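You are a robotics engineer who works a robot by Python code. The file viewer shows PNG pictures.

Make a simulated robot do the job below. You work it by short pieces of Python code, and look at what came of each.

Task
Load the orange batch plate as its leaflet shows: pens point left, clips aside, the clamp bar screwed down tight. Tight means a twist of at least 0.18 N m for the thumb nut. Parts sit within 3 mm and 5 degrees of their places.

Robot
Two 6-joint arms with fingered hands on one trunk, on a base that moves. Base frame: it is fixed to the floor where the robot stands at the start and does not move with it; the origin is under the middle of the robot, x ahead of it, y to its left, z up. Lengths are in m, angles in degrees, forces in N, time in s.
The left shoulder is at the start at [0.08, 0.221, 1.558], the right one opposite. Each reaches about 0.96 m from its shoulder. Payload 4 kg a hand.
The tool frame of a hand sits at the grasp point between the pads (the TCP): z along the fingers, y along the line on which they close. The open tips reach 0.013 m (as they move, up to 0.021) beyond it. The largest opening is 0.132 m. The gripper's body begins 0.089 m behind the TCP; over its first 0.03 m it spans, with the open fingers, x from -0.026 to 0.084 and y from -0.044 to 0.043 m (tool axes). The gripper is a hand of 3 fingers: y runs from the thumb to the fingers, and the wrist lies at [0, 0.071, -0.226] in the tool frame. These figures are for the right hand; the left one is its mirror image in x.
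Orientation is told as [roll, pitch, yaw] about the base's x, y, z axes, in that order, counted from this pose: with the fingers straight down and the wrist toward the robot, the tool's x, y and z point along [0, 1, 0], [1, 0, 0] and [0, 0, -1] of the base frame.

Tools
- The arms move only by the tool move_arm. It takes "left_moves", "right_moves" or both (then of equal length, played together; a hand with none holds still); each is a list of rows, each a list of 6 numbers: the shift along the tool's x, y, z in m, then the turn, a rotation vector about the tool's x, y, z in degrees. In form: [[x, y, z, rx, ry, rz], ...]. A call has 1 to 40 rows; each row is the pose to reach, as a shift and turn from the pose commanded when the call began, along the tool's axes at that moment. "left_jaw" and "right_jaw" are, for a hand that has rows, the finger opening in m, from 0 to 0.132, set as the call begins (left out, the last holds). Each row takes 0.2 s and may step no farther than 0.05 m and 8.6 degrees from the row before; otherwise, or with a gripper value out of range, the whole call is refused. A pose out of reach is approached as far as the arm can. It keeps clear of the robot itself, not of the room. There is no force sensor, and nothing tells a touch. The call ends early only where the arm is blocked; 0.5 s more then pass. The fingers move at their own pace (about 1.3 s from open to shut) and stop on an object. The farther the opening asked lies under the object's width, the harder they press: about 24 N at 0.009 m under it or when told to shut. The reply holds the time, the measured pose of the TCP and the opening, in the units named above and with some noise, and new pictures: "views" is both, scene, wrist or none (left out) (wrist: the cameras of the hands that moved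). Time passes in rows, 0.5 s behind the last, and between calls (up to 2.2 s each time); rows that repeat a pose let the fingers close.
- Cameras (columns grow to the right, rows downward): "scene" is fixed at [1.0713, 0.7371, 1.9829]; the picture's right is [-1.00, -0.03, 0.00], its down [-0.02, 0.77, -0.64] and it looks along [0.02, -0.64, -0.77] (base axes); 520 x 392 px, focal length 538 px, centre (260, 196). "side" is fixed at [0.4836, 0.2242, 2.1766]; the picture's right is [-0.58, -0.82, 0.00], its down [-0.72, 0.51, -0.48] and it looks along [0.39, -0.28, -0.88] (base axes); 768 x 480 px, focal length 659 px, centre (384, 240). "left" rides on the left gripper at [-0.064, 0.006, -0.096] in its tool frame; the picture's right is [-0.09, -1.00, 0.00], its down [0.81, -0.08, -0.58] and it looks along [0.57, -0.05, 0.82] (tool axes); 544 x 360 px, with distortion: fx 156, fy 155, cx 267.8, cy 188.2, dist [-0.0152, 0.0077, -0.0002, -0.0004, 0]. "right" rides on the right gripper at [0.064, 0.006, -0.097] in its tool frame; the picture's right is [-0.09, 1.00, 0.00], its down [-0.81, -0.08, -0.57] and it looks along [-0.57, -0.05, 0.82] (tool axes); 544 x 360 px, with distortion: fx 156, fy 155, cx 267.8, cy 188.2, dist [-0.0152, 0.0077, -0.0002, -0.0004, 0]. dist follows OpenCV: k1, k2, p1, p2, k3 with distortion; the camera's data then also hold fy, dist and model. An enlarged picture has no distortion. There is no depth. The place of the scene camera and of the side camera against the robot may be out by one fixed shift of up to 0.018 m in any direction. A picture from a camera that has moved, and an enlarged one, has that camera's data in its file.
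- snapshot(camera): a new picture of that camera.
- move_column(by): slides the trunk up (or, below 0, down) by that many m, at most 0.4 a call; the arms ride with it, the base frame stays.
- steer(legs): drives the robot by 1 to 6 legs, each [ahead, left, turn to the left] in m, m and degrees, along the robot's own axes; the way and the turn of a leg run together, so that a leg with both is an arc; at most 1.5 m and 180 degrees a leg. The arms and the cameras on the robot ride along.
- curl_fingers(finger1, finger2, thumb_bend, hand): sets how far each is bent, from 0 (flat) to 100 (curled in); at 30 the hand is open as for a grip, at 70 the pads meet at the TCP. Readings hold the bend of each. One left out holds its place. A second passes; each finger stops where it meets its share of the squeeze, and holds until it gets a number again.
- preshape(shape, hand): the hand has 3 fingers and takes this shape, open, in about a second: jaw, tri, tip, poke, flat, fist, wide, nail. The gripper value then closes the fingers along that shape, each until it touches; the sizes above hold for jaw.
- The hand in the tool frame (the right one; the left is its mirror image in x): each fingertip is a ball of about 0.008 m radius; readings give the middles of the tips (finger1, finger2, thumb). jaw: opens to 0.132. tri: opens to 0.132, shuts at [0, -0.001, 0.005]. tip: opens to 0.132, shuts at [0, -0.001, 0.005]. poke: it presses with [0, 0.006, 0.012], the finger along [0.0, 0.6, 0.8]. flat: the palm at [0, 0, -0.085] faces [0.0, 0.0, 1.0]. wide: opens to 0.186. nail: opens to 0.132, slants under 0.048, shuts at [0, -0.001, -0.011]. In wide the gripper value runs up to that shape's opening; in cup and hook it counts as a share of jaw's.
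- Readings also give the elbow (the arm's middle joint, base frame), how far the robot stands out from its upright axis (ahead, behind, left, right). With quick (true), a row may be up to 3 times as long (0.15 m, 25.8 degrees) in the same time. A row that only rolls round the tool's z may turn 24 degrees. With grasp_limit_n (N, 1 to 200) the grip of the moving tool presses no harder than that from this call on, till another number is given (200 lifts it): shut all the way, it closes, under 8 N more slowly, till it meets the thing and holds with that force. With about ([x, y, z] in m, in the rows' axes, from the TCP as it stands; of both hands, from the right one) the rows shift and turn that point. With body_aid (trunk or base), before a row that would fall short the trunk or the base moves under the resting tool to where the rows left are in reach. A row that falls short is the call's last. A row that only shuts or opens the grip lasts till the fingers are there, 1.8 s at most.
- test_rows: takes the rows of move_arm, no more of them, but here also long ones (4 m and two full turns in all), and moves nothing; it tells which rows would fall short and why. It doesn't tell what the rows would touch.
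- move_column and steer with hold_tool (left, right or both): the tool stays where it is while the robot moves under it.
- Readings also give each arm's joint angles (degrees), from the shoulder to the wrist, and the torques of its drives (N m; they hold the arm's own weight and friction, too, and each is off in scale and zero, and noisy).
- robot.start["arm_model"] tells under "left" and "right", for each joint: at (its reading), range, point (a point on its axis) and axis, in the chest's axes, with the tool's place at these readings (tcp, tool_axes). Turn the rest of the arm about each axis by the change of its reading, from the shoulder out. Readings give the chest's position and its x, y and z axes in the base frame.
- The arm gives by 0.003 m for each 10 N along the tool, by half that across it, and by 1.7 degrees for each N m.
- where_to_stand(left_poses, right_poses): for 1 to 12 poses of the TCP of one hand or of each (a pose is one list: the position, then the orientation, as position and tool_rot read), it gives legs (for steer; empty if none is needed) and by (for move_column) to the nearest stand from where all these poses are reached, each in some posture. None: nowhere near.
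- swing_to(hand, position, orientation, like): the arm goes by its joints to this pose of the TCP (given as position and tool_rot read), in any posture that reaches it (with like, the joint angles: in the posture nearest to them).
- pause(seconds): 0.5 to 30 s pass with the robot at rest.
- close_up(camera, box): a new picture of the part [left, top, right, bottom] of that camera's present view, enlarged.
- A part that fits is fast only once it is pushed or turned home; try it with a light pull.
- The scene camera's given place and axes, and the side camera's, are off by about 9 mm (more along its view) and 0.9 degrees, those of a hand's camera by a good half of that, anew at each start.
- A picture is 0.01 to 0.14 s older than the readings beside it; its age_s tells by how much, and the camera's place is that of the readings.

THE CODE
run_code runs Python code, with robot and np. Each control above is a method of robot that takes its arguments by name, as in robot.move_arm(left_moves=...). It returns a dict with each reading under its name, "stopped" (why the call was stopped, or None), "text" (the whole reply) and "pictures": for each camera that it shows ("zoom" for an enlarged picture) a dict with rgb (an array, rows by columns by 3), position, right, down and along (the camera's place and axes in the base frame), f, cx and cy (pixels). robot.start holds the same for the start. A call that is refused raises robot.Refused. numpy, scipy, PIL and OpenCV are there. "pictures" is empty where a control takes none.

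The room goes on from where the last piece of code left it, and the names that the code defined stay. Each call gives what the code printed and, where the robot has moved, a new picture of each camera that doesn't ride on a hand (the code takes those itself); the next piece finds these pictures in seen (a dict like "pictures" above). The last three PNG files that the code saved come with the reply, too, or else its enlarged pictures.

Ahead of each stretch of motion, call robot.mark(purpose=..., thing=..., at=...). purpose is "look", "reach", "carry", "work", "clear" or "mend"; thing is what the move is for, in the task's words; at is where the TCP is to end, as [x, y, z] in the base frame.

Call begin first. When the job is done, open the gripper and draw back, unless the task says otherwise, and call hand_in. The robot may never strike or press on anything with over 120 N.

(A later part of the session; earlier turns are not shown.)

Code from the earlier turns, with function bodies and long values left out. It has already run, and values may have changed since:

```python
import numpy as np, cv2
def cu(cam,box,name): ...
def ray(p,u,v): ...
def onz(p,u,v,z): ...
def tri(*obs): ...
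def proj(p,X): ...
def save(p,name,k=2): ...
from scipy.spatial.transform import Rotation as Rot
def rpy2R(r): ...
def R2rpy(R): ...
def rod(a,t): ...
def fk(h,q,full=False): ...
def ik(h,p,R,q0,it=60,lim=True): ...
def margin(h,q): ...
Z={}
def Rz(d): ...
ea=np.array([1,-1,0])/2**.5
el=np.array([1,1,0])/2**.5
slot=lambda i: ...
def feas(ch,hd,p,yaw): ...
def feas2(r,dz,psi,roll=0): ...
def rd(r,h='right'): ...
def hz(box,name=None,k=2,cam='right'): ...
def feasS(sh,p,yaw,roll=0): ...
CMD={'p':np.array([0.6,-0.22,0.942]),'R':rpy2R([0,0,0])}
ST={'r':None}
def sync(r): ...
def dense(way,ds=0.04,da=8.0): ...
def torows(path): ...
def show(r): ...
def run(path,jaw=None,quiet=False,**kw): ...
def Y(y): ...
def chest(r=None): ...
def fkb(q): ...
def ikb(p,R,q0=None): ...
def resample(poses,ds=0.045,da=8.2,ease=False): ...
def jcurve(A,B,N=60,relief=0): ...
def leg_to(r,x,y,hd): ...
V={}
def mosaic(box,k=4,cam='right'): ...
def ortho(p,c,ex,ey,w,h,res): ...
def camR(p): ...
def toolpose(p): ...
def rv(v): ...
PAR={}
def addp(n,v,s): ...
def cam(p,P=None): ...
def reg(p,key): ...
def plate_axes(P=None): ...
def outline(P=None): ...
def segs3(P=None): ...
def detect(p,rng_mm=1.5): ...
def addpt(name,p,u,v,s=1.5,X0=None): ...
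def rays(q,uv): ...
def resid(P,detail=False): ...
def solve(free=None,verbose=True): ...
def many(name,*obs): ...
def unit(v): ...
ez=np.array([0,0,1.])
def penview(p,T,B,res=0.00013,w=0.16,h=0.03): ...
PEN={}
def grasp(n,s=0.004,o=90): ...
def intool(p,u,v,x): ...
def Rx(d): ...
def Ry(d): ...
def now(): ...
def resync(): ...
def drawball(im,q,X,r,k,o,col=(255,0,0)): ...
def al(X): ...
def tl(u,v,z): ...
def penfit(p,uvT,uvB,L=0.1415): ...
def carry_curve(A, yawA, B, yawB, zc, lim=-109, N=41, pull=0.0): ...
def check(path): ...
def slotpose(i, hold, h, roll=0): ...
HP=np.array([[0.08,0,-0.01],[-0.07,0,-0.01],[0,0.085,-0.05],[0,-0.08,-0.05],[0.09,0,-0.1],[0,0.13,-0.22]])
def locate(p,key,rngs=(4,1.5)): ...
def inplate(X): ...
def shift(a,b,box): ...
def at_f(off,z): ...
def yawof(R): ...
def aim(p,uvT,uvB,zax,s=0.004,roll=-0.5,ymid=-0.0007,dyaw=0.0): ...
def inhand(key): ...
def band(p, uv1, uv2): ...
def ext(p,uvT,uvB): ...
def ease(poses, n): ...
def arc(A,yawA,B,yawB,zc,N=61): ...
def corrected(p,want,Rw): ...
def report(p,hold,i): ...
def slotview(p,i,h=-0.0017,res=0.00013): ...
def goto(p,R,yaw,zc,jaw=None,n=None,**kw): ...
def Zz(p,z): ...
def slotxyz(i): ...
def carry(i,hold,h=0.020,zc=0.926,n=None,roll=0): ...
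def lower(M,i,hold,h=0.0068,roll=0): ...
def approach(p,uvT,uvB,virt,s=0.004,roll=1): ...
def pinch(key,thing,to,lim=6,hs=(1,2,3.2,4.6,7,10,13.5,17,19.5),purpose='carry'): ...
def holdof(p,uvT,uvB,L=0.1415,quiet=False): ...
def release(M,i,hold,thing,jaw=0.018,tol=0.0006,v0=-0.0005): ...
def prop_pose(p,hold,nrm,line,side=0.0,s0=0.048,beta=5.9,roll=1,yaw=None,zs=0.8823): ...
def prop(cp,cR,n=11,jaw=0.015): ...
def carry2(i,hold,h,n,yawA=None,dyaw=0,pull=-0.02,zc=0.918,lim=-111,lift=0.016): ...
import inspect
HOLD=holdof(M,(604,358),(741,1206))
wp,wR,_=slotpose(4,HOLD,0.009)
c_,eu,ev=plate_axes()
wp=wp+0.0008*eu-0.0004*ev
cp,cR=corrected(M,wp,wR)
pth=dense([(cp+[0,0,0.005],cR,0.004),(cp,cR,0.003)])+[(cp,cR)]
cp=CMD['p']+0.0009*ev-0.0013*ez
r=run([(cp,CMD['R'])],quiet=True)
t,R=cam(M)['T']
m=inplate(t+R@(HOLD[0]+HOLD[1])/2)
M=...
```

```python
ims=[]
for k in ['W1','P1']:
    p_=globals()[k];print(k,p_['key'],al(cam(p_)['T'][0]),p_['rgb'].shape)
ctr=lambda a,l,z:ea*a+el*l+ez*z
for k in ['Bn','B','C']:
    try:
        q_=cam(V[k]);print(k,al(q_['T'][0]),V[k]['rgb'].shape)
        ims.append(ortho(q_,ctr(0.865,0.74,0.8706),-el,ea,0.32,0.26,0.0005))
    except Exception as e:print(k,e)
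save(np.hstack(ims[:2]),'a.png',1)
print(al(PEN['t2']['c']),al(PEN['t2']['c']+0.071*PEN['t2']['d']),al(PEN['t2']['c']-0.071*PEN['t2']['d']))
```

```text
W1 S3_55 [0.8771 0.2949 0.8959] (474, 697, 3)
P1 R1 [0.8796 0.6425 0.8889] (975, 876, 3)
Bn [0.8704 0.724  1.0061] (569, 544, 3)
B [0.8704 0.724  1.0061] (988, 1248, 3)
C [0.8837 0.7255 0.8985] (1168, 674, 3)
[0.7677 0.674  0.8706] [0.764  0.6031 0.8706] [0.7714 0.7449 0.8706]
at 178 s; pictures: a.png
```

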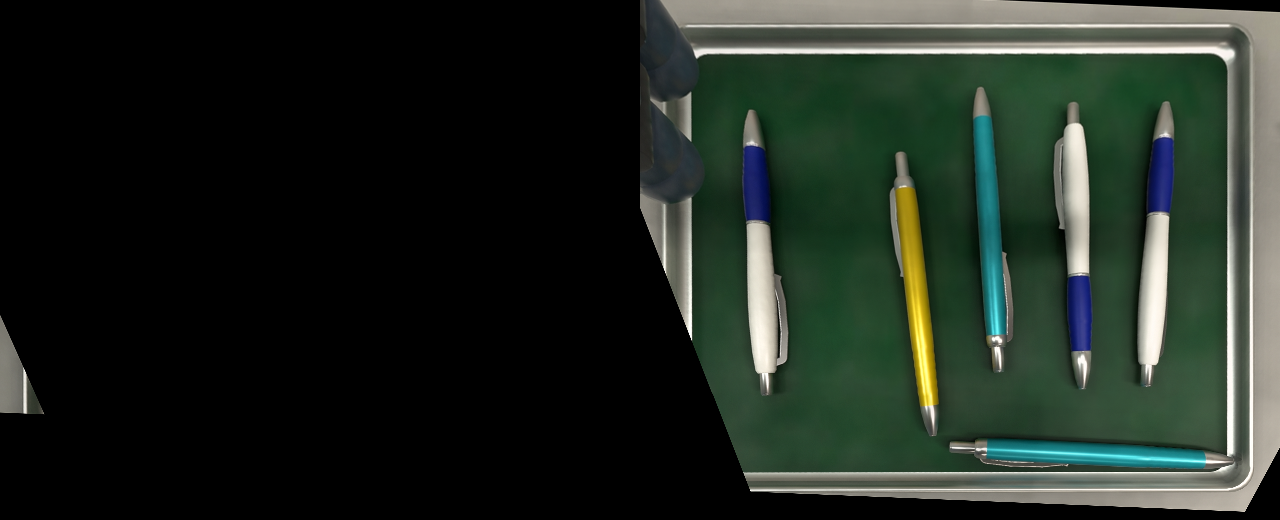

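```python
f_=np.array([0,0.074,0.005])
Rh=Y(130)@Rx(3);ph=ctr(0.7615,0.709,0.897)-Rh@f_
print(al(ph),ikb(ph,Rh))
A_=(CMD['p']+[0,0,0.03],CMD['R'])
cv_,ls=carry_curve(A_,yawof(CMD['R']),(ph,Rh),130,0.955,lim=-112,pull=0.0);print(ls.round(0))
path=[(CMD['p']+[0,0,0.018],CMD['R'])]
S0=dict(CMD);CMD['p']=path[0][0]
path+=ease([path[0]]+cv_,25);CMD.update(S0)
tips=np.array([[0.012,0.074,0.013],[-0.012,0.074,0.013],[0,-0.075,0.013]])
W=np.array([[al(p+R@x) for x in list(tips)+list(HP[2:])] for p,R in path])
print(W[:,:3,2].min(1).round(3));print(W[...,0].max(0));print(W[:,:3,1].mean(1).round(2))
P_=[(CMD['p'],CMD['R'])]+path
print(max(np.degrees(Rot.from_matrix(a[1].T@b[1]).magnitude()) for a,b in zip(P_[:-1],P_[1:])),max(np.linalg.norm(a[0]-b[0]) for a,b in zip(P_[:-1],P_[1:])))
ok=check(path)
```

```text
[0.8349 0.7026 0.9059] (array([ -12.2262,  -11.3351,    0.    ,  104.574 ,  -14.6573,  -52.4744, -158.331 ]), np.float64(5.262795683168142e-09))
[0. 1. 2. 3. 2. 1. 1. 0. 0. 0. 0. 0. 0. 0. 0. 0. 0. 0. 0. 0. 0. 0. 0. 0. 0. 0. 0. 0. 0. 0. 0. 0. 0. 0. 0. 0. 0. 0. 0. 0. 0.]
[0.906 0.916 0.923 0.927 0.931 0.933 0.935 0.937 0.938 0.939 0.94  0.94  0.94  0.94  0.94  0.939 0.937 0.936 0.933 0.93  0.926 0.921 0.914 0.906
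 0.895 0.889]
[0.9134 0.9164 0.9101 0.9257 0.9118 0.8303 0.9702]
[0.3  0.3  0.31 0.32 0.34 0.36 0.38 0.4  0.42 0.44 0.47 0.49 0.51 0.53 0.55 0.57 0.59 0.61 0.63 0.65 0.66 0.68 0.69 0.7  0.7  0.7 ]
8.307403100141611 0.021634608590696477
26 rows; min [ -12.  -11.    0.   49.  -42. -113. -158.    0.] max [ 36.  33.   0. 109. -15. -52. -47.   0.]
every row is in reach
at 178 s; pictures: scene, side
```

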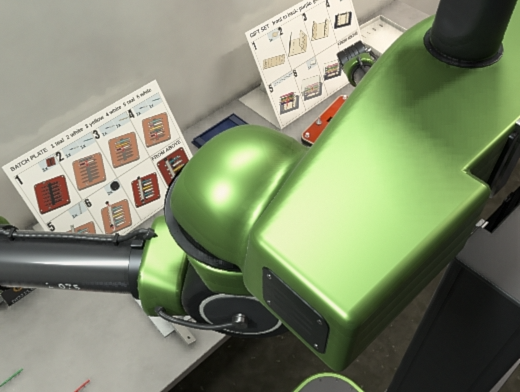

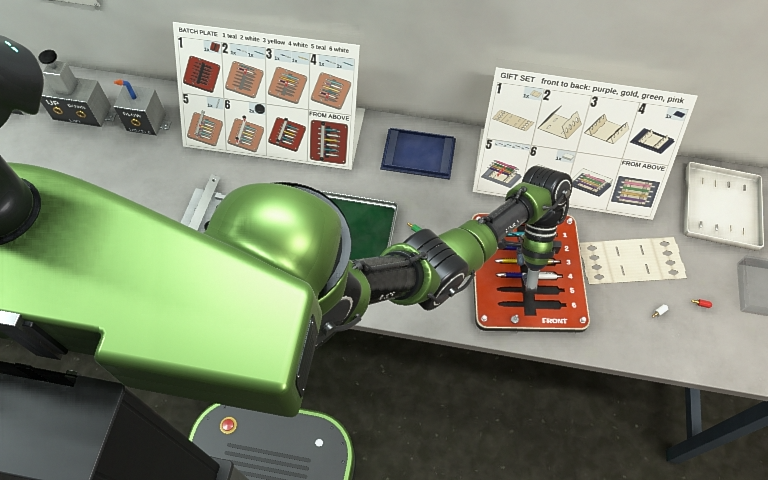

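```python
robot.mark(purpose='reach',thing='teal pen',at=[float(x) for x in ph])
r=run(path,jaw=0.132)
T1=reg(mosaic([200,20,480,280],k=4),'T2a');save(T1,'a.png',1)
q=cam(T1);save(ortho(q,ctr(0.79,0.68,0.8706),-el,ea,0.20,0.11,0.00018),'b.png',1)
```

```text
t 183.8 stop None pos [1.0881, -0.0932, 0.9041] rot [0.2, 3.0, 130.1] w 0.1308 
  q [-12.2, -11.9, 0.0, 105.0, -14.7, -52.2, -158.6] tau [0.14, 5.83, -0.16, 8.73, 0.02, 0.42, -0.21] chest [0.8833, 0.3479, 1.5214] 
  tips [[0.012, 0.0739, 0.0052], [-0.0118, 0.0745, 0.005], [0.0001, -0.0745, 0.0032]] [30.0, 30.0, 31.0]
  err mm [ 0.9666  0.3322 -1.766 ] deg [-0.1285  0.1529  0.0895]
at 184 s; pictures: scene, side, a.png, b.png
```

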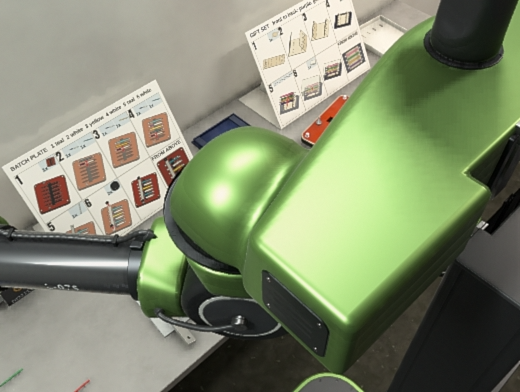

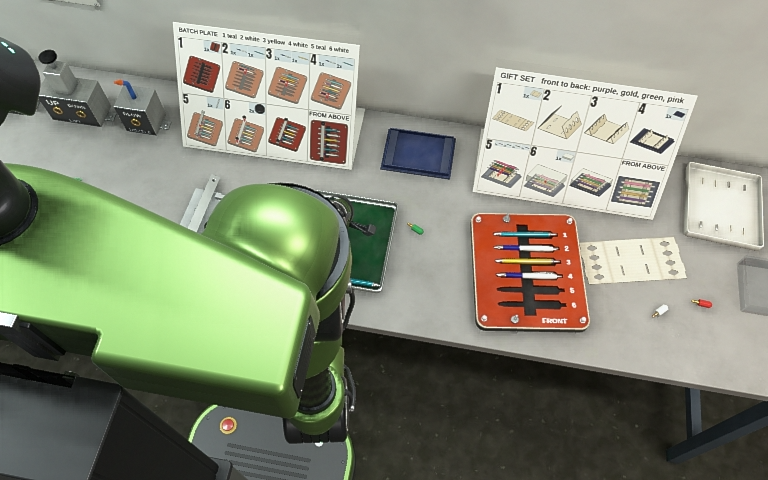

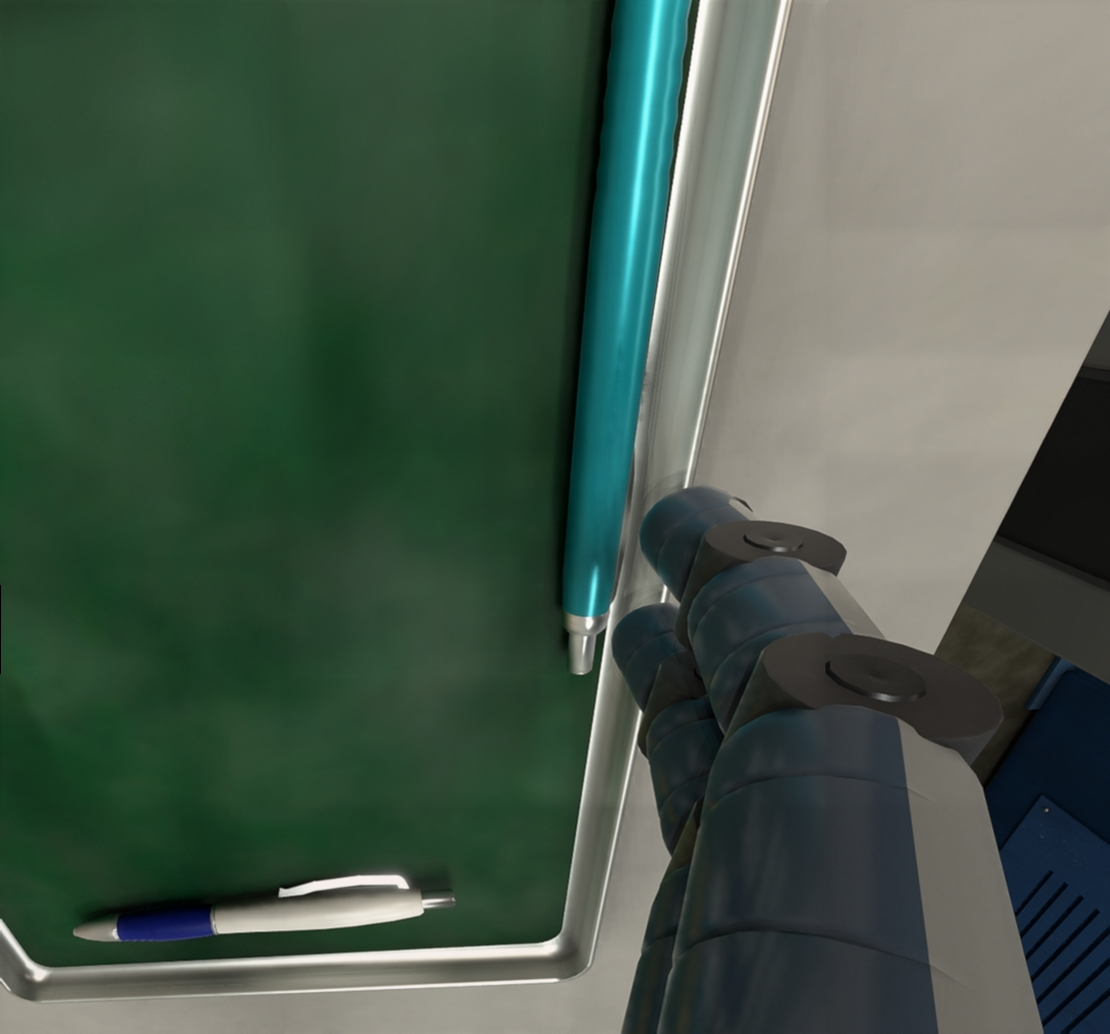

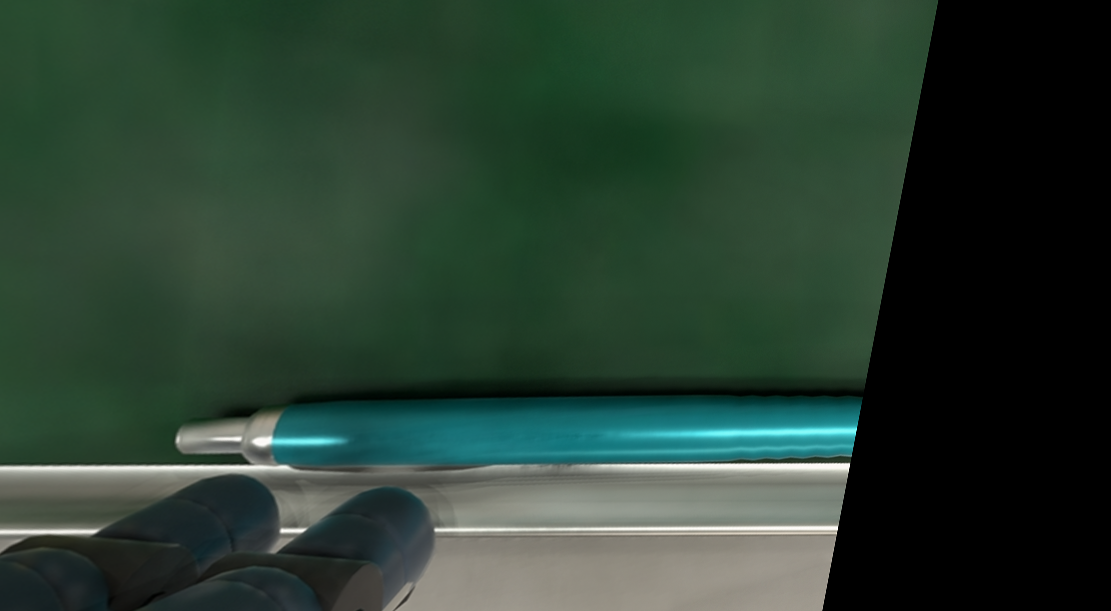

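```python
t,R=cam(T1)['T'];print('ball mid now',al(t+R@f_),al(t+R@(f_+[0.012,0,0])),al(t+R@(f_-[0.012,0,0])))
OFF=CMD['p']-t;print(OFF)
def ballpose(a,l,z,yaw,roll=3):
    R_=Y(yaw)@Rx(roll);return ctr(a,l,z)-R_@f_+OFF,R_
pa,pz=0.767,0.8706
way=[(-7.5,19,133),(-7.5,14,134),(-7.3,11.5,134),(-5.2,9.9,134),(-3.2,8.1,134),(-1.3,6.3,133.5),(0.7,4.8,133),(2.5,4.5,132.5)]
path=[ballpose(pa+x*1e-3,0.709,pz+z*1e-3,y) for x,z,y in way]
assert check(path)
robot.mark(purpose='work',thing='teal pen',at=[float(x) for x in path[-1][0]])
r=run(path)
T2=reg(mosaic([200,0,480,230],k=4),'T2b');save(T2,'a.png',1)
q=cam(T2);save(ortho(q,ctr(0.79,0.68,0.8706),-el,ea,0.20,0.11,0.00018),'b.png',1)
t,R=q['T'];print('ball mid now',al(t+R@f_))
```

```text
ball mid now [0.7629 0.7105 0.8973] [0.7619 0.6986 0.8973] [0.7639 0.7225 0.8973]
[-0.0023 -0.0002 -0.0002]
8 rows; min [ -12.  -12.    0.  100.  -12.  -50. -164.    0.] max [ -11.  -10.    0.  104.  -11.  -48. -162.    0.]
every row is in reach
t 186.1 stop None pos [1.092, -0.096, 0.8867] rot [0.4, 1.3, 133.0] w 0.1312 
  q [-11.3, -9.9, 0.0, 100.3, -11.5, -50.2, -163.0] tau [-0.72, 5.09, -0.15, 6.0, 0.08, 1.17, 0.02] chest [0.8822, 0.3496, 1.5224] 
  tips [[0.0122, 0.0803, 0.0033], [-0.0114, 0.073, 0.0058], [0.0001, -0.0745, 0.0032]] [25.0, 31.0, 31.0]
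  err mm [-0.9284  1.3178  2.9182] deg [0.977  1.4475 0.485 ]
ball mid now [0.7674 0.7086 0.8793]
at 186 s; pictures: scene, side, a.png, b.png
```

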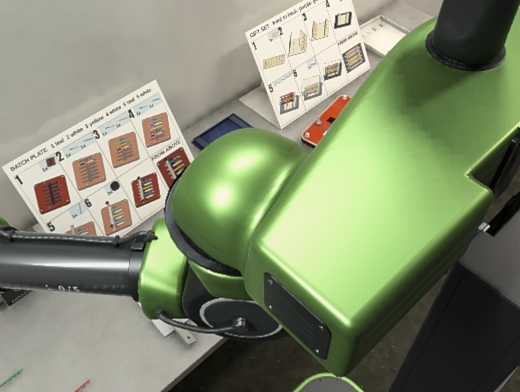

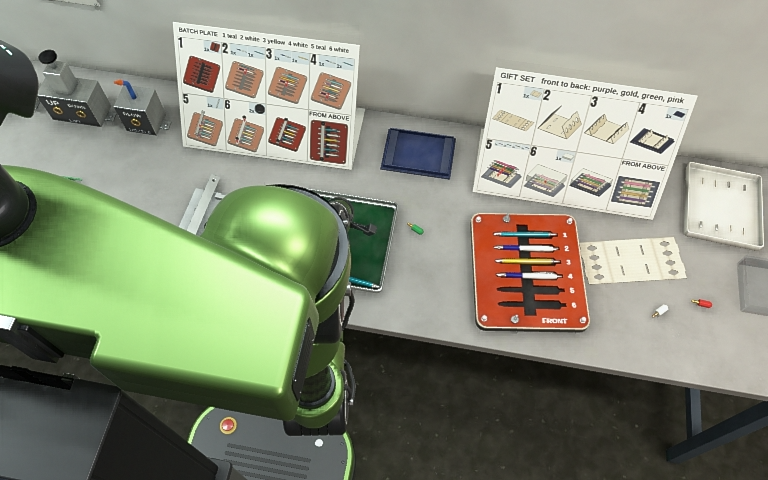

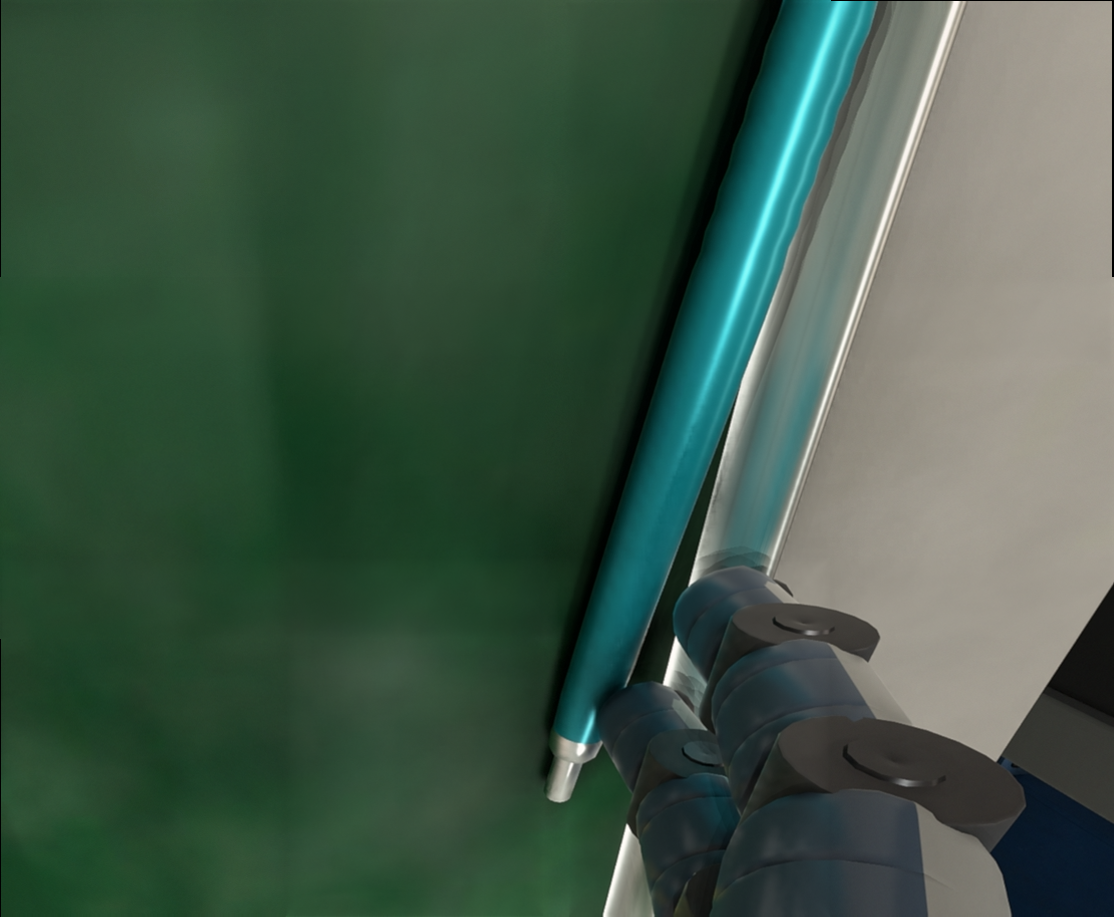

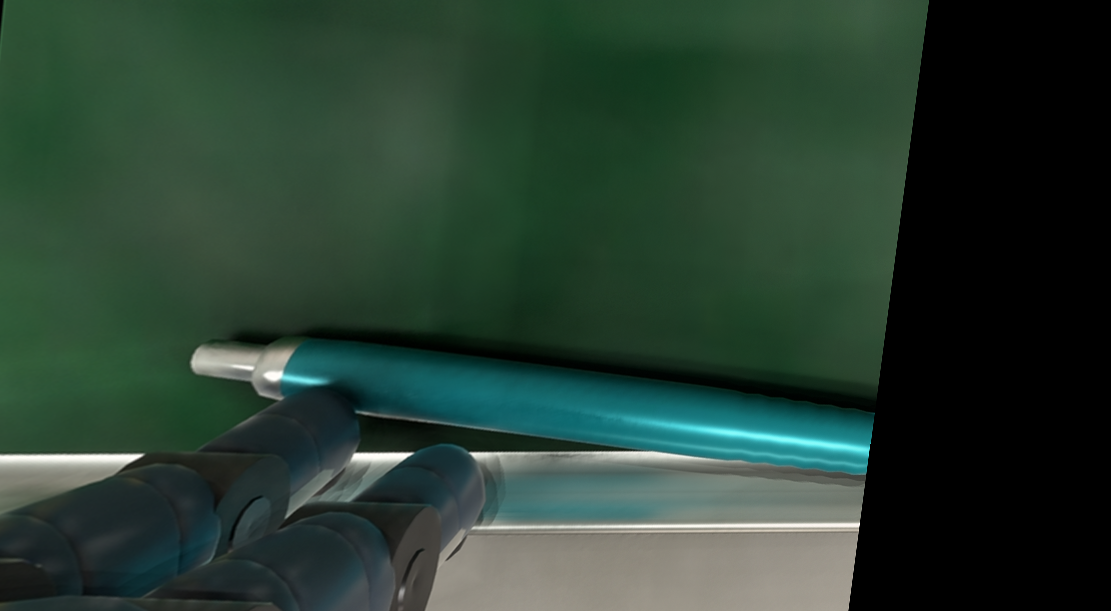

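```python
f2=f_-[0.012,0,0]
print('f2 now',al(t+R@f2))
def f2pose(a,l,z,yaw,roll):
    R_=Y(yaw)@Rx(roll);return ctr(a,l,z)-R_@f2+OFF,R_
tip0=np.array([0.762,0.605])
def arcp(b,off):
    s,c=np.sin(np.radians(b)),np.cos(np.radians(b));return tip0+0.116*np.array([s,c])-off*np.array([c,-s])
path=[f2pose(0.7685,0.7208,0.8775,128,3),f2pose(0.7690,0.7210,0.8790,124,3.5)]
for b,z,ro in [(11,0.8778,4),(13.5,0.876,5),(17,0.875,6),(21,0.875,7),(25.5,0.875,8),(30,0.875,9),(34.5,0.875,9),(39,0.875,9),(43,0.875,9),(46,0.875,9),(48,0.875,9)]:
    x=arcp(b,0.013);path.append(f2pose(x[0],x[1],z,135-b-3,ro))
print([al(p+R_@f2-OFF).round(4) for p,R_ in path[:4]])
assert check(path)
robot.mark(purpose='work',thing='teal pen',at=[float(x) for x in path[-1][0]])
r=run(path)
T3=reg(mosaic([200,0,480,230],k=4),'T2c');save(T3,'a.png',1)
q=cam(T3);save(ortho(q,ctr(0.82,0.66,0.8706),-el,ea,0.18,0.15,0.00018),'b.png',1)
t,R=q['T'];print('f2 now',al(t+R@f2))
```

```text
f2 now [0.7677 0.7206 0.8792]
[array([0.7685, 0.7208, 0.8775]), array([0.769, 0.721, 0.879]), array([0.7714, 0.7213, 0.8778]), array([0.7764, 0.7208, 0.876 ])]
13 rows; min [ -12.  -11.    0.   92.  -45.  -68. -156.    0.] max [ -10.   -3.    0.  101.  -16.  -49. -110.    0.]
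every row is in reach
t 189.6 stop None pos [1.0621, -0.1751, 0.8903] rot [0.1, 9.2, 84.2] w 0.1312 
  q [-10.0, -3.4, 0.0, 92.6, -45.7, -67.6, -109.4] tau [0.2, 9.11, -0.22, 8.17, -0.48, -0.02, -0.1] chest [0.8833, 0.3474, 1.5216] 
  tips [[0.0106, 0.0739, 0.0058], [-0.012, 0.0741, 0.0051], [0.0001, -0.0745, 0.0032]] [30.0, 30.0, 31.0]
  err mm [ 0.7334 -0.0922 -1.0303] deg [-0.1888  0.1188  0.1842]
f2 now [0.8393 0.6904 0.8731]
at 190 s; pictures: scene, side, a.png, b.png
```

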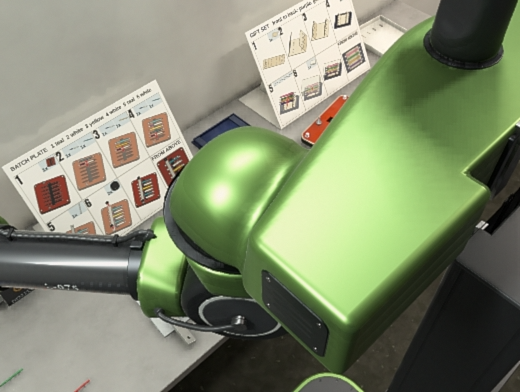

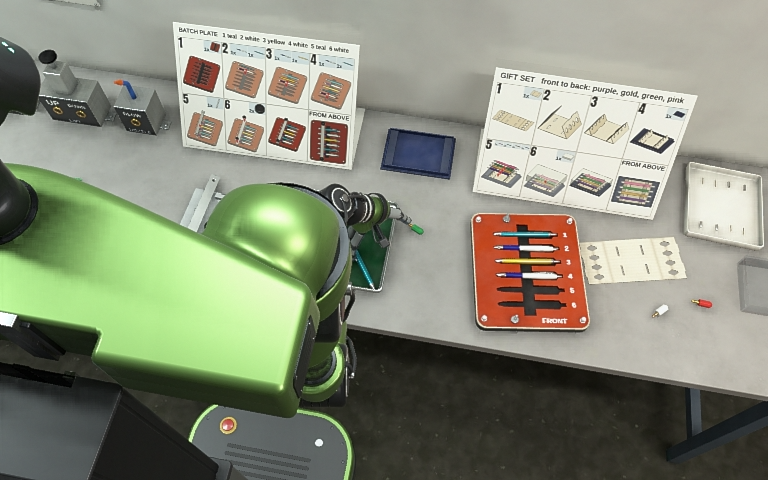

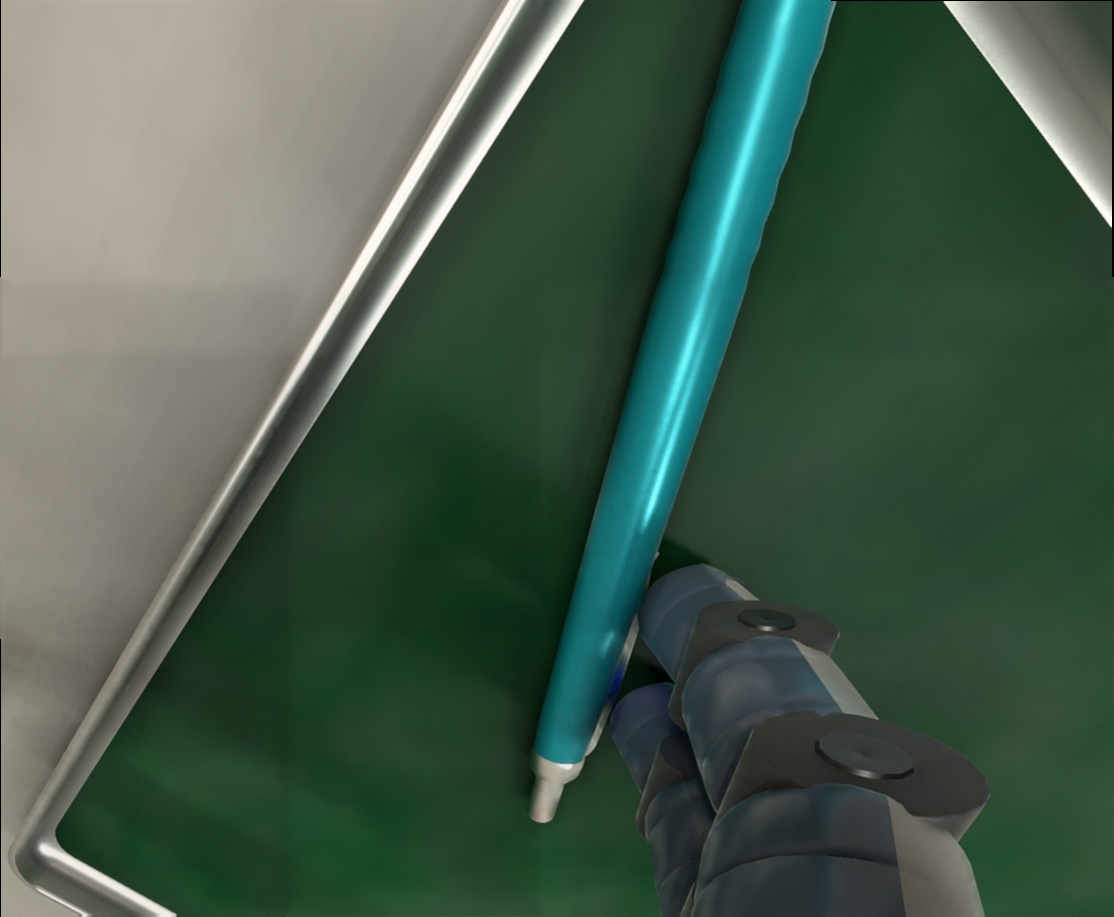

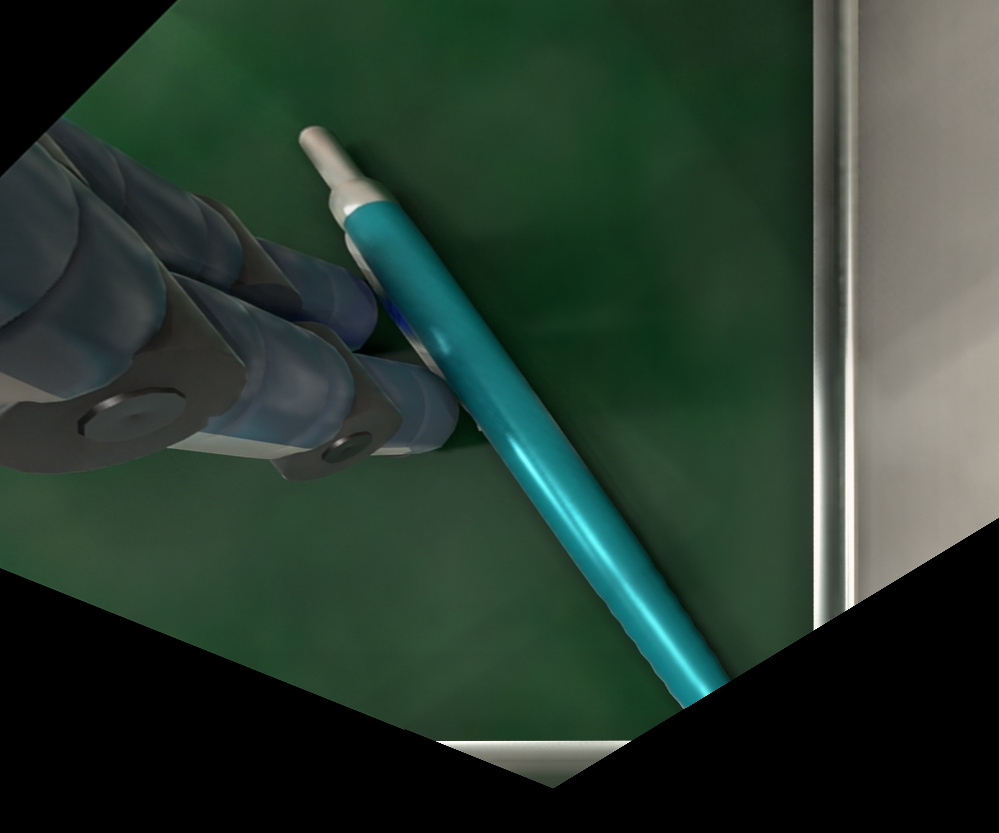

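```python
Bt=ctr(0.8719,0.6943,0.8706);d=unit(ctr(0.7702,0.6228,0.8706)-Bt);PEN['t2']={'c':Bt+0.0708*d,'d':d}
G,gy=grasp('t2',0.004,-90);print(al(G),gy);G[2]=0.8875;G=G+OFF;GR=Y(gy)@Rx(1)
robot.mark(purpose='reach',thing='teal pen',at=[float(x) for x in G])
p0=CMD['p'].copy();dv=G-p0;dv[2]=0
r=run([(p0+0.08*dv+[0,0,0.008],CMD['R']),(p0+0.22*dv+[0,0,0.02],Y(83)@Rx(7))],quiet=True)
p1=CMD['p'].copy();zs=[0.912,0.912,0.911,0.909,0.905,0.899,0.893,0.889,G[2]];fr=[0.15,0.35,0.55,0.72,0.86,0.95,1,1,1]
path=[(np.r_[(p1+f*(G-p1))[:2],z],Y(83+(gy-83)*f)@Rx(7-6*f)) for f,z in zip(fr,zs)]
assert check(path)
r=run(path,jaw=0.022)
P2=reg(mosaic([190,15,390,260],k=4),'T2d');save(P2,'a.png',1)
```

```text
[0.8107 0.6513 0.8779] 80.10906577972241
9 rows; min [ -12.   -9.    0.   99.  -42.  -77. -112.    0.] max [ -10.   -5.    0.  102.  -38.  -73. -109.    0.]
every row is in reach
t 192.8 stop None pos [1.0319, -0.1124, 0.8881] rot [0.0, 1.3, 80.3] w 0.0221 
  q [-11.8, -9.9, 0.0, 100.5, -38.6, -75.0, -108.7] tau [0.09, 6.6, -0.09, 8.0, -0.37, 0.09, -0.11] chest [0.8831, 0.3475, 1.5216] 
  tips [[0.0123, 0.0185, -0.0112], [-0.0125, 0.0195, -0.0108], [0.0, -0.0196, -0.0123]] [69.0, 69.0, 48.0]
  err mm [0.3949 0.5805 0.7842] deg [-0.2956  0.051   0.1909]
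at 193 s; pictures: scene, side, a.png
```

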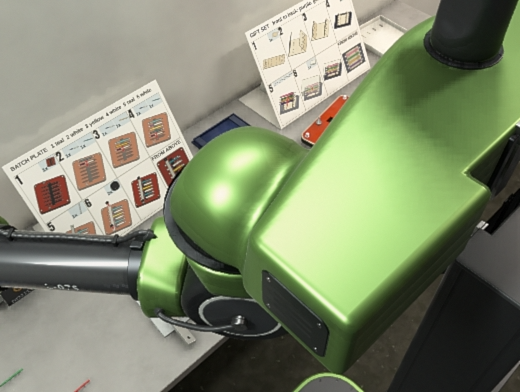

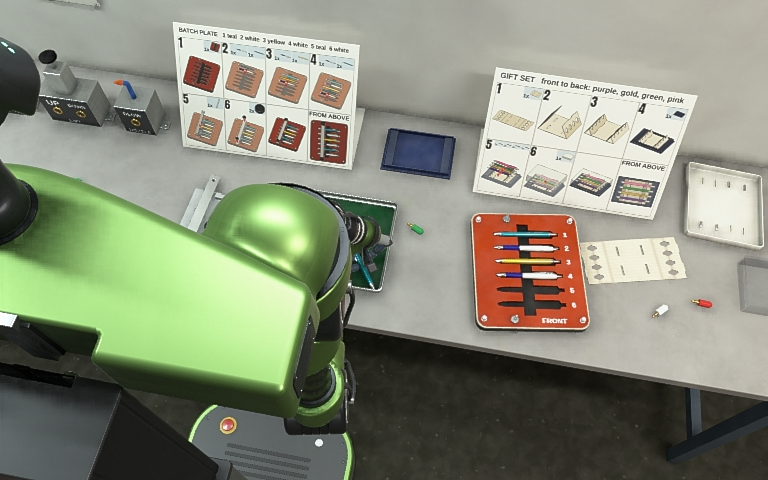

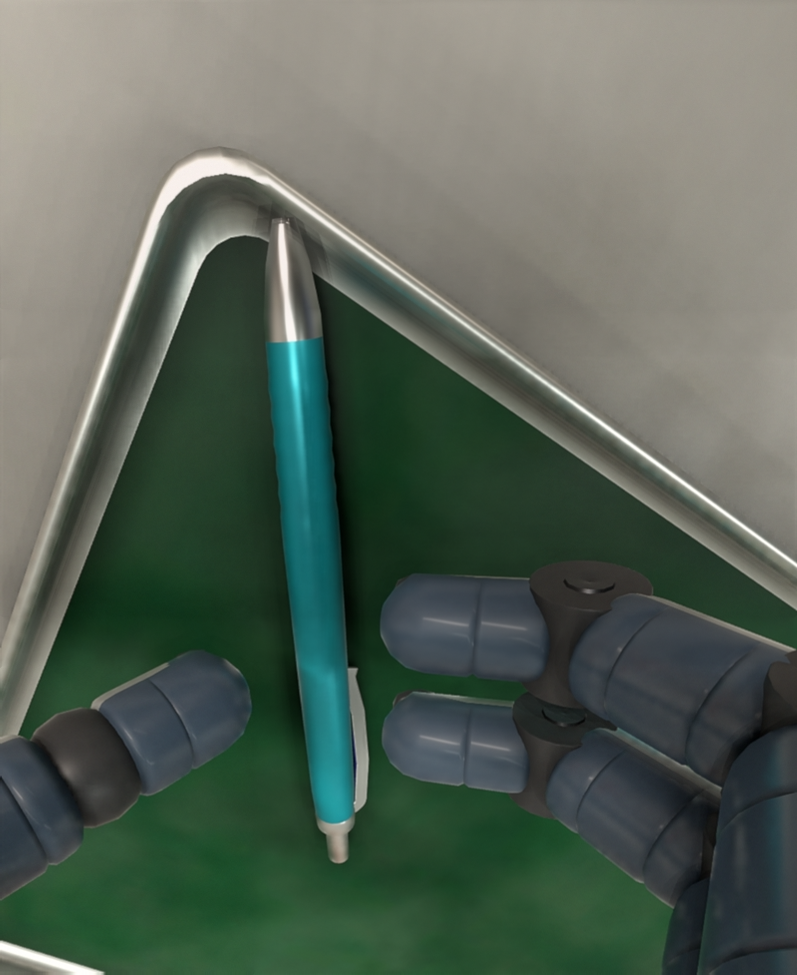

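```python
G,GR,gy=approach(P2,(281,219),(338,860),-0.0126,s=0.007,roll=1)
print(al(G))
path=dense([(G+[0,0,0.005],GR,0.005),(G,GR,0.0025)])+[(G,GR)]
assert check(path)
r=run(path)
Ha,Hb=pinch('t2p','teal pen',slotxyz(5))
```

```text
axis z 0.8717926195483788 tcp z 0.8871699558655715
len 0.1415 shift tool mm [ 2.   0.8 -0. ] dyaw -0.47
[0.8072 0.649  0.8593]
8 rows; min [ -12.   -9.    0.   95.  -39.  -75. -108.    0.] max [ -12.   -9.    0.   99.  -39.  -72. -105.    0.]
every row is in reach
t 194.7 stop None pos [1.0297, -0.1135, 0.8611] rot [0.0, 1.5, 79.9] w 0.022 
  q [-11.8, -9.4, 0.0, 95.6, -39.8, -71.9, -105.3] tau [-1.18, 4.44, -0.28, 5.36, 0.37, -0.11, -0.06] chest [0.8818, 0.3483, 1.5218] 
  tips [[0.0123, 0.0185, -0.0112], [-0.0125, 0.0195, -0.0108], [0.0, -0.0196, -0.0123]] [69.0, 69.0, 48.0]
  err mm [ 0.0078 -1.6185  1.7616] deg [-0.492   0.0888  0.2656]
0.0095 [[0.0115, 0.0115, -0.0106], [-0.012, 0.0111, -0.011], [0.0006, -0.0128, -0.0129]] [-0.58, 4.07, -0.25, 5.96, 0.32, -0.28, -0.14]
t 198.3 stop None pos [1.0286, -0.1109, 0.8778] rot [0.1, 1.3, 79.9] w 0.0087 
  q [-11.7, -9.9, 0.0, 98.9, -39.0, -74.0, -107.3] tau [-0.3, 6.55, -0.27, 8.83, -0.34, -0.1, -0.21] chest [0.8831, 0.3471, 1.5216] 
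  tips [[0.0115, 0.0115, -0.0106], [-0.012, 0.0111, -0.011], [0.0006, -0.0128, -0.0129]] [73.0, 74.0, 54.0]
  err mm [-1.0922  0.9815 -1.0384] deg [-0.2775  0.1517  0.2636]
at 198 s; pictures: scene, side, b.png
```

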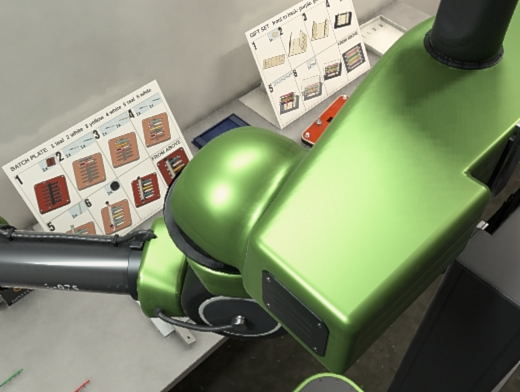

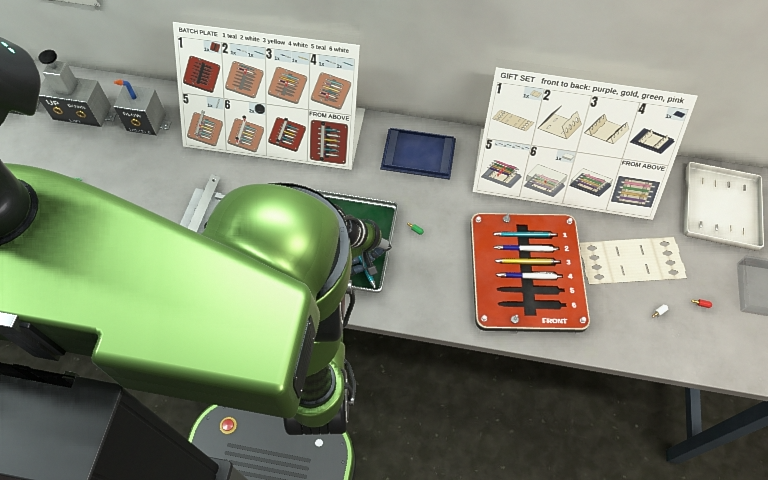

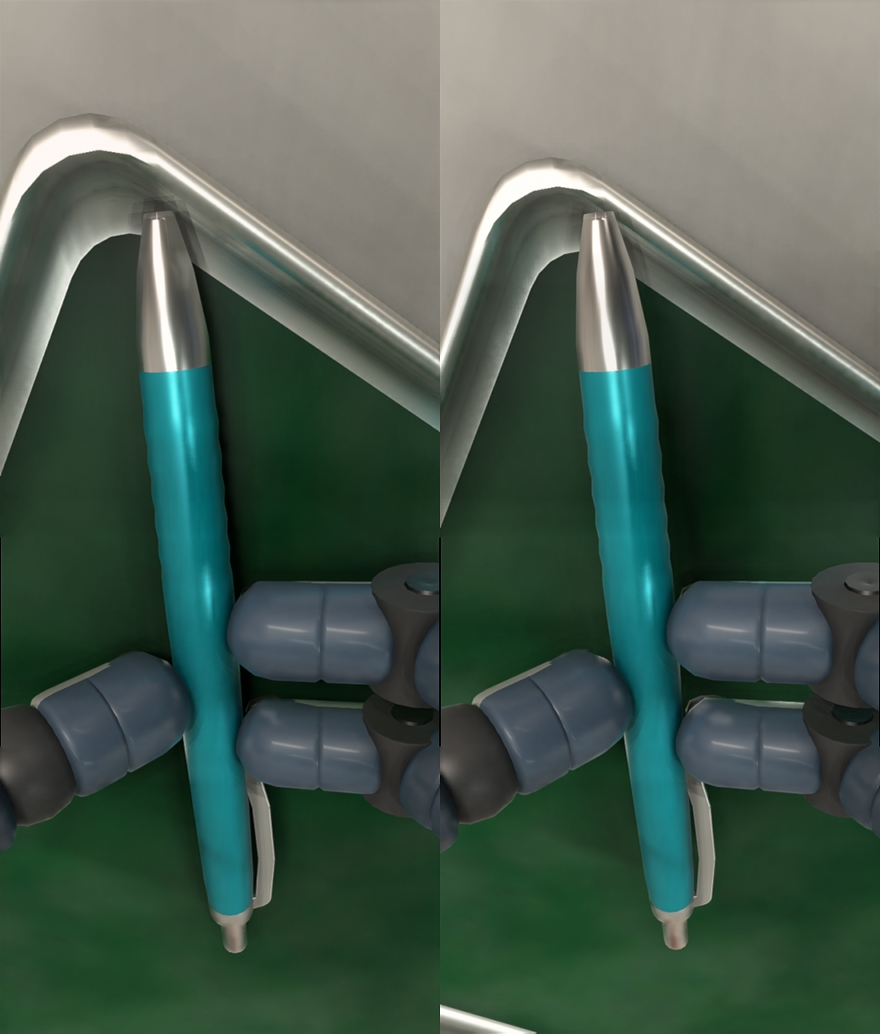

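```python
HOLD=holdof(Hb,(200,266),(296,1185));holdof(Ha,(197,266),(294,1188))
cp,cR=prop_pose(Hb,HOLD,ea,0.7515,side=0.0,s0=0.048,beta=5.9,yaw=48,zs=0.8823)
print(al(cp),R2rpy(cR),al(CMD['p']))
for x in ([0.012,0.041,-0.02],[-0.012,0.041,-0.02],[0,-0.04,-0.02]):print(al(cp+cR@np.array(x)))
print(ikb(cp,cR))
```

```text
hold [ 65.2  -0.6 -10.7] [-76.3  -1.8 -10.7]
hold [ 65.2  -0.8 -11.3] [-76.3  -2.2 -11.3]
ends [0.7289 0.6228 0.8846] [0.8695 0.6287 0.8701]
[0.7917 0.626  0.8692] [ 5.7443  0.91   47.7047] [0.8072 0.649  0.8788]
[0.7799 0.6668 0.8897]
[0.8037 0.6679 0.8872]
[0.7956 0.5864 0.8897]
(array([ -8.8372,  -2.4885,   0.    ,  89.9048, -40.3211, -96.3813, -87.5106]), np.float64(4.5776681402737354e-08))
at 198 s; pictures: none, as the robot has not moved
```

```python
cp,cR=prop_pose(Hb,HOLD,ea,0.7515,side=0.029,s0=0.048,beta=5.9,yaw=48,zs=0.8823)
print(al(cp),R2rpy(cR),al(CMD['p']))
A_=(CMD['p'].copy(),CMD['R'].copy())
rvv=Rot.from_matrix(A_[1].T@cR).as_rotvec()
mid=np.r_[cp[:2],A_[0][2]-0.001]
path=ease([A_,(A_[0]+0.85*(mid-A_[0]),A_[1]@rv(0.9*rvv)),(mid+(cp-mid)*0.45,cR),(cp,cR)],15)
t,R=cam(Hb)['T'];o_=t-CMD['p']
print(np.array([[al(p+o_+R_@x) for x in HOLD] for p,R_ in path]).reshape(-1,6).round(4))
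assert check(path)
```

```text
ends [0.7289 0.6473 0.8846] [0.8695 0.6532 0.8701]
[0.7917 0.6505 0.8692] [ 5.7443  0.91   47.7047] [0.8072 0.649  0.8788]
[[0.7538 0.6128 0.8878 0.8719 0.6906 0.8874]
 [0.7521 0.6144 0.888  0.8724 0.689  0.887 ]
 [0.7498 0.6167 0.8884 0.8729 0.6864 0.8864]
 [0.7472 0.6195 0.8889 0.8734 0.6834 0.8857]
 [0.7447 0.6224 0.8893 0.8738 0.6802 0.885 ]
 [0.7423 0.6254 0.8898 0.8739 0.677  0.8842]
 [0.7401 0.6284 0.8903 0.874  0.6738 0.8835]
 [0.7381 0.6314 0.8908 0.8738 0.6704 0.8828]
 [0.7361 0.6345 0.8912 0.8735 0.6671 0.882 ]
 [0.7343 0.6376 0.8917 0.873  0.6636 0.8813]
 [0.7327 0.6407 0.8922 0.8724 0.6602 0.8806]
 [0.7312 0.6438 0.8925 0.8715 0.6567 0.8797]
 [0.7295 0.6464 0.8902 0.8702 0.654  0.8765]
 [0.7288 0.6476 0.8873 0.8695 0.6528 0.8731]
 [0.7288 0.6476 0.8845 0.8695 0.6528 0.8703]]
15 rows; min [ -13.   -9.    0.   89.  -41.  -99. -107.    0.] max [-12.  -2.   0.  98. -39. -75. -85.   0.]
every row is in reach
at 198 s; pictures: scene, side
```

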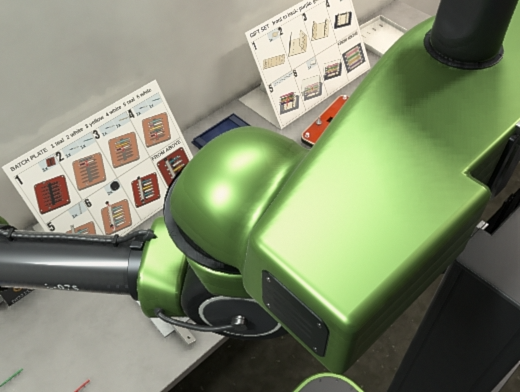

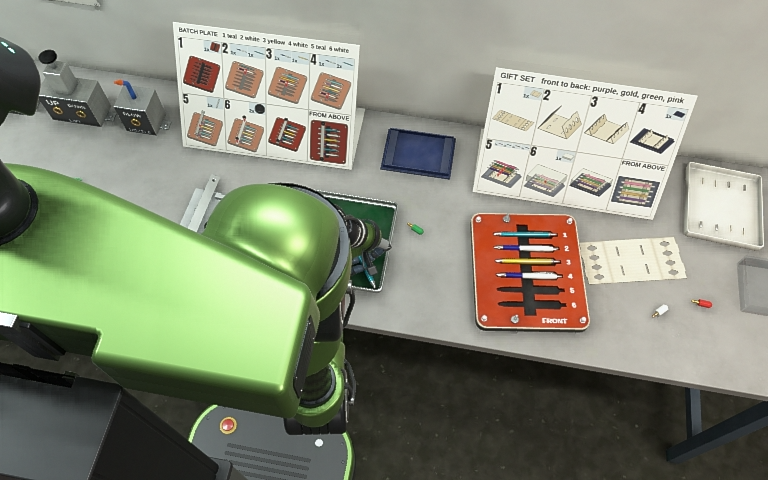

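```python
r=run(path);Hc=inhand('t2c');r=run([(cp,cR)],jaw=0.015,quiet=True)
Hd=inhand('t2d');save(np.hstack([Hc['rgb'],Hd['rgb']]),'b.png',0.8);print(r['right_fingertips'],r['right_joint torques'])
```

```text
t 201.6 stop None pos [1.0182, -0.0993, 0.8694] rot [5.8, 1.1, 48.0] w 0.0087 
  q [-12.6, -2.4, 0.0, 89.9, -39.9, -98.6, -84.8] tau [0.38, 8.88, -0.21, 7.87, -0.42, -0.25, -0.09] chest [0.8833, 0.347, 1.5216] 
  tips [[0.0115, 0.0115, -0.0106], [-0.012, 0.0111, -0.011], [0.0006, -0.0128, -0.0129]] [73.0, 74.0, 54.0]
  err mm [-1.5823  0.5988  0.1952] deg [-0.1035  0.1688  0.2943]
[[0.0116, 0.0147, -0.0109], [-0.0115, 0.0145, -0.0112], [-0.0007, -0.0163, -0.0133]] [-0.41, 7.99, -0.24, 7.87, -0.4, -0.35, -0.14]
at 203 s; pictures: scene, side, b.png
```

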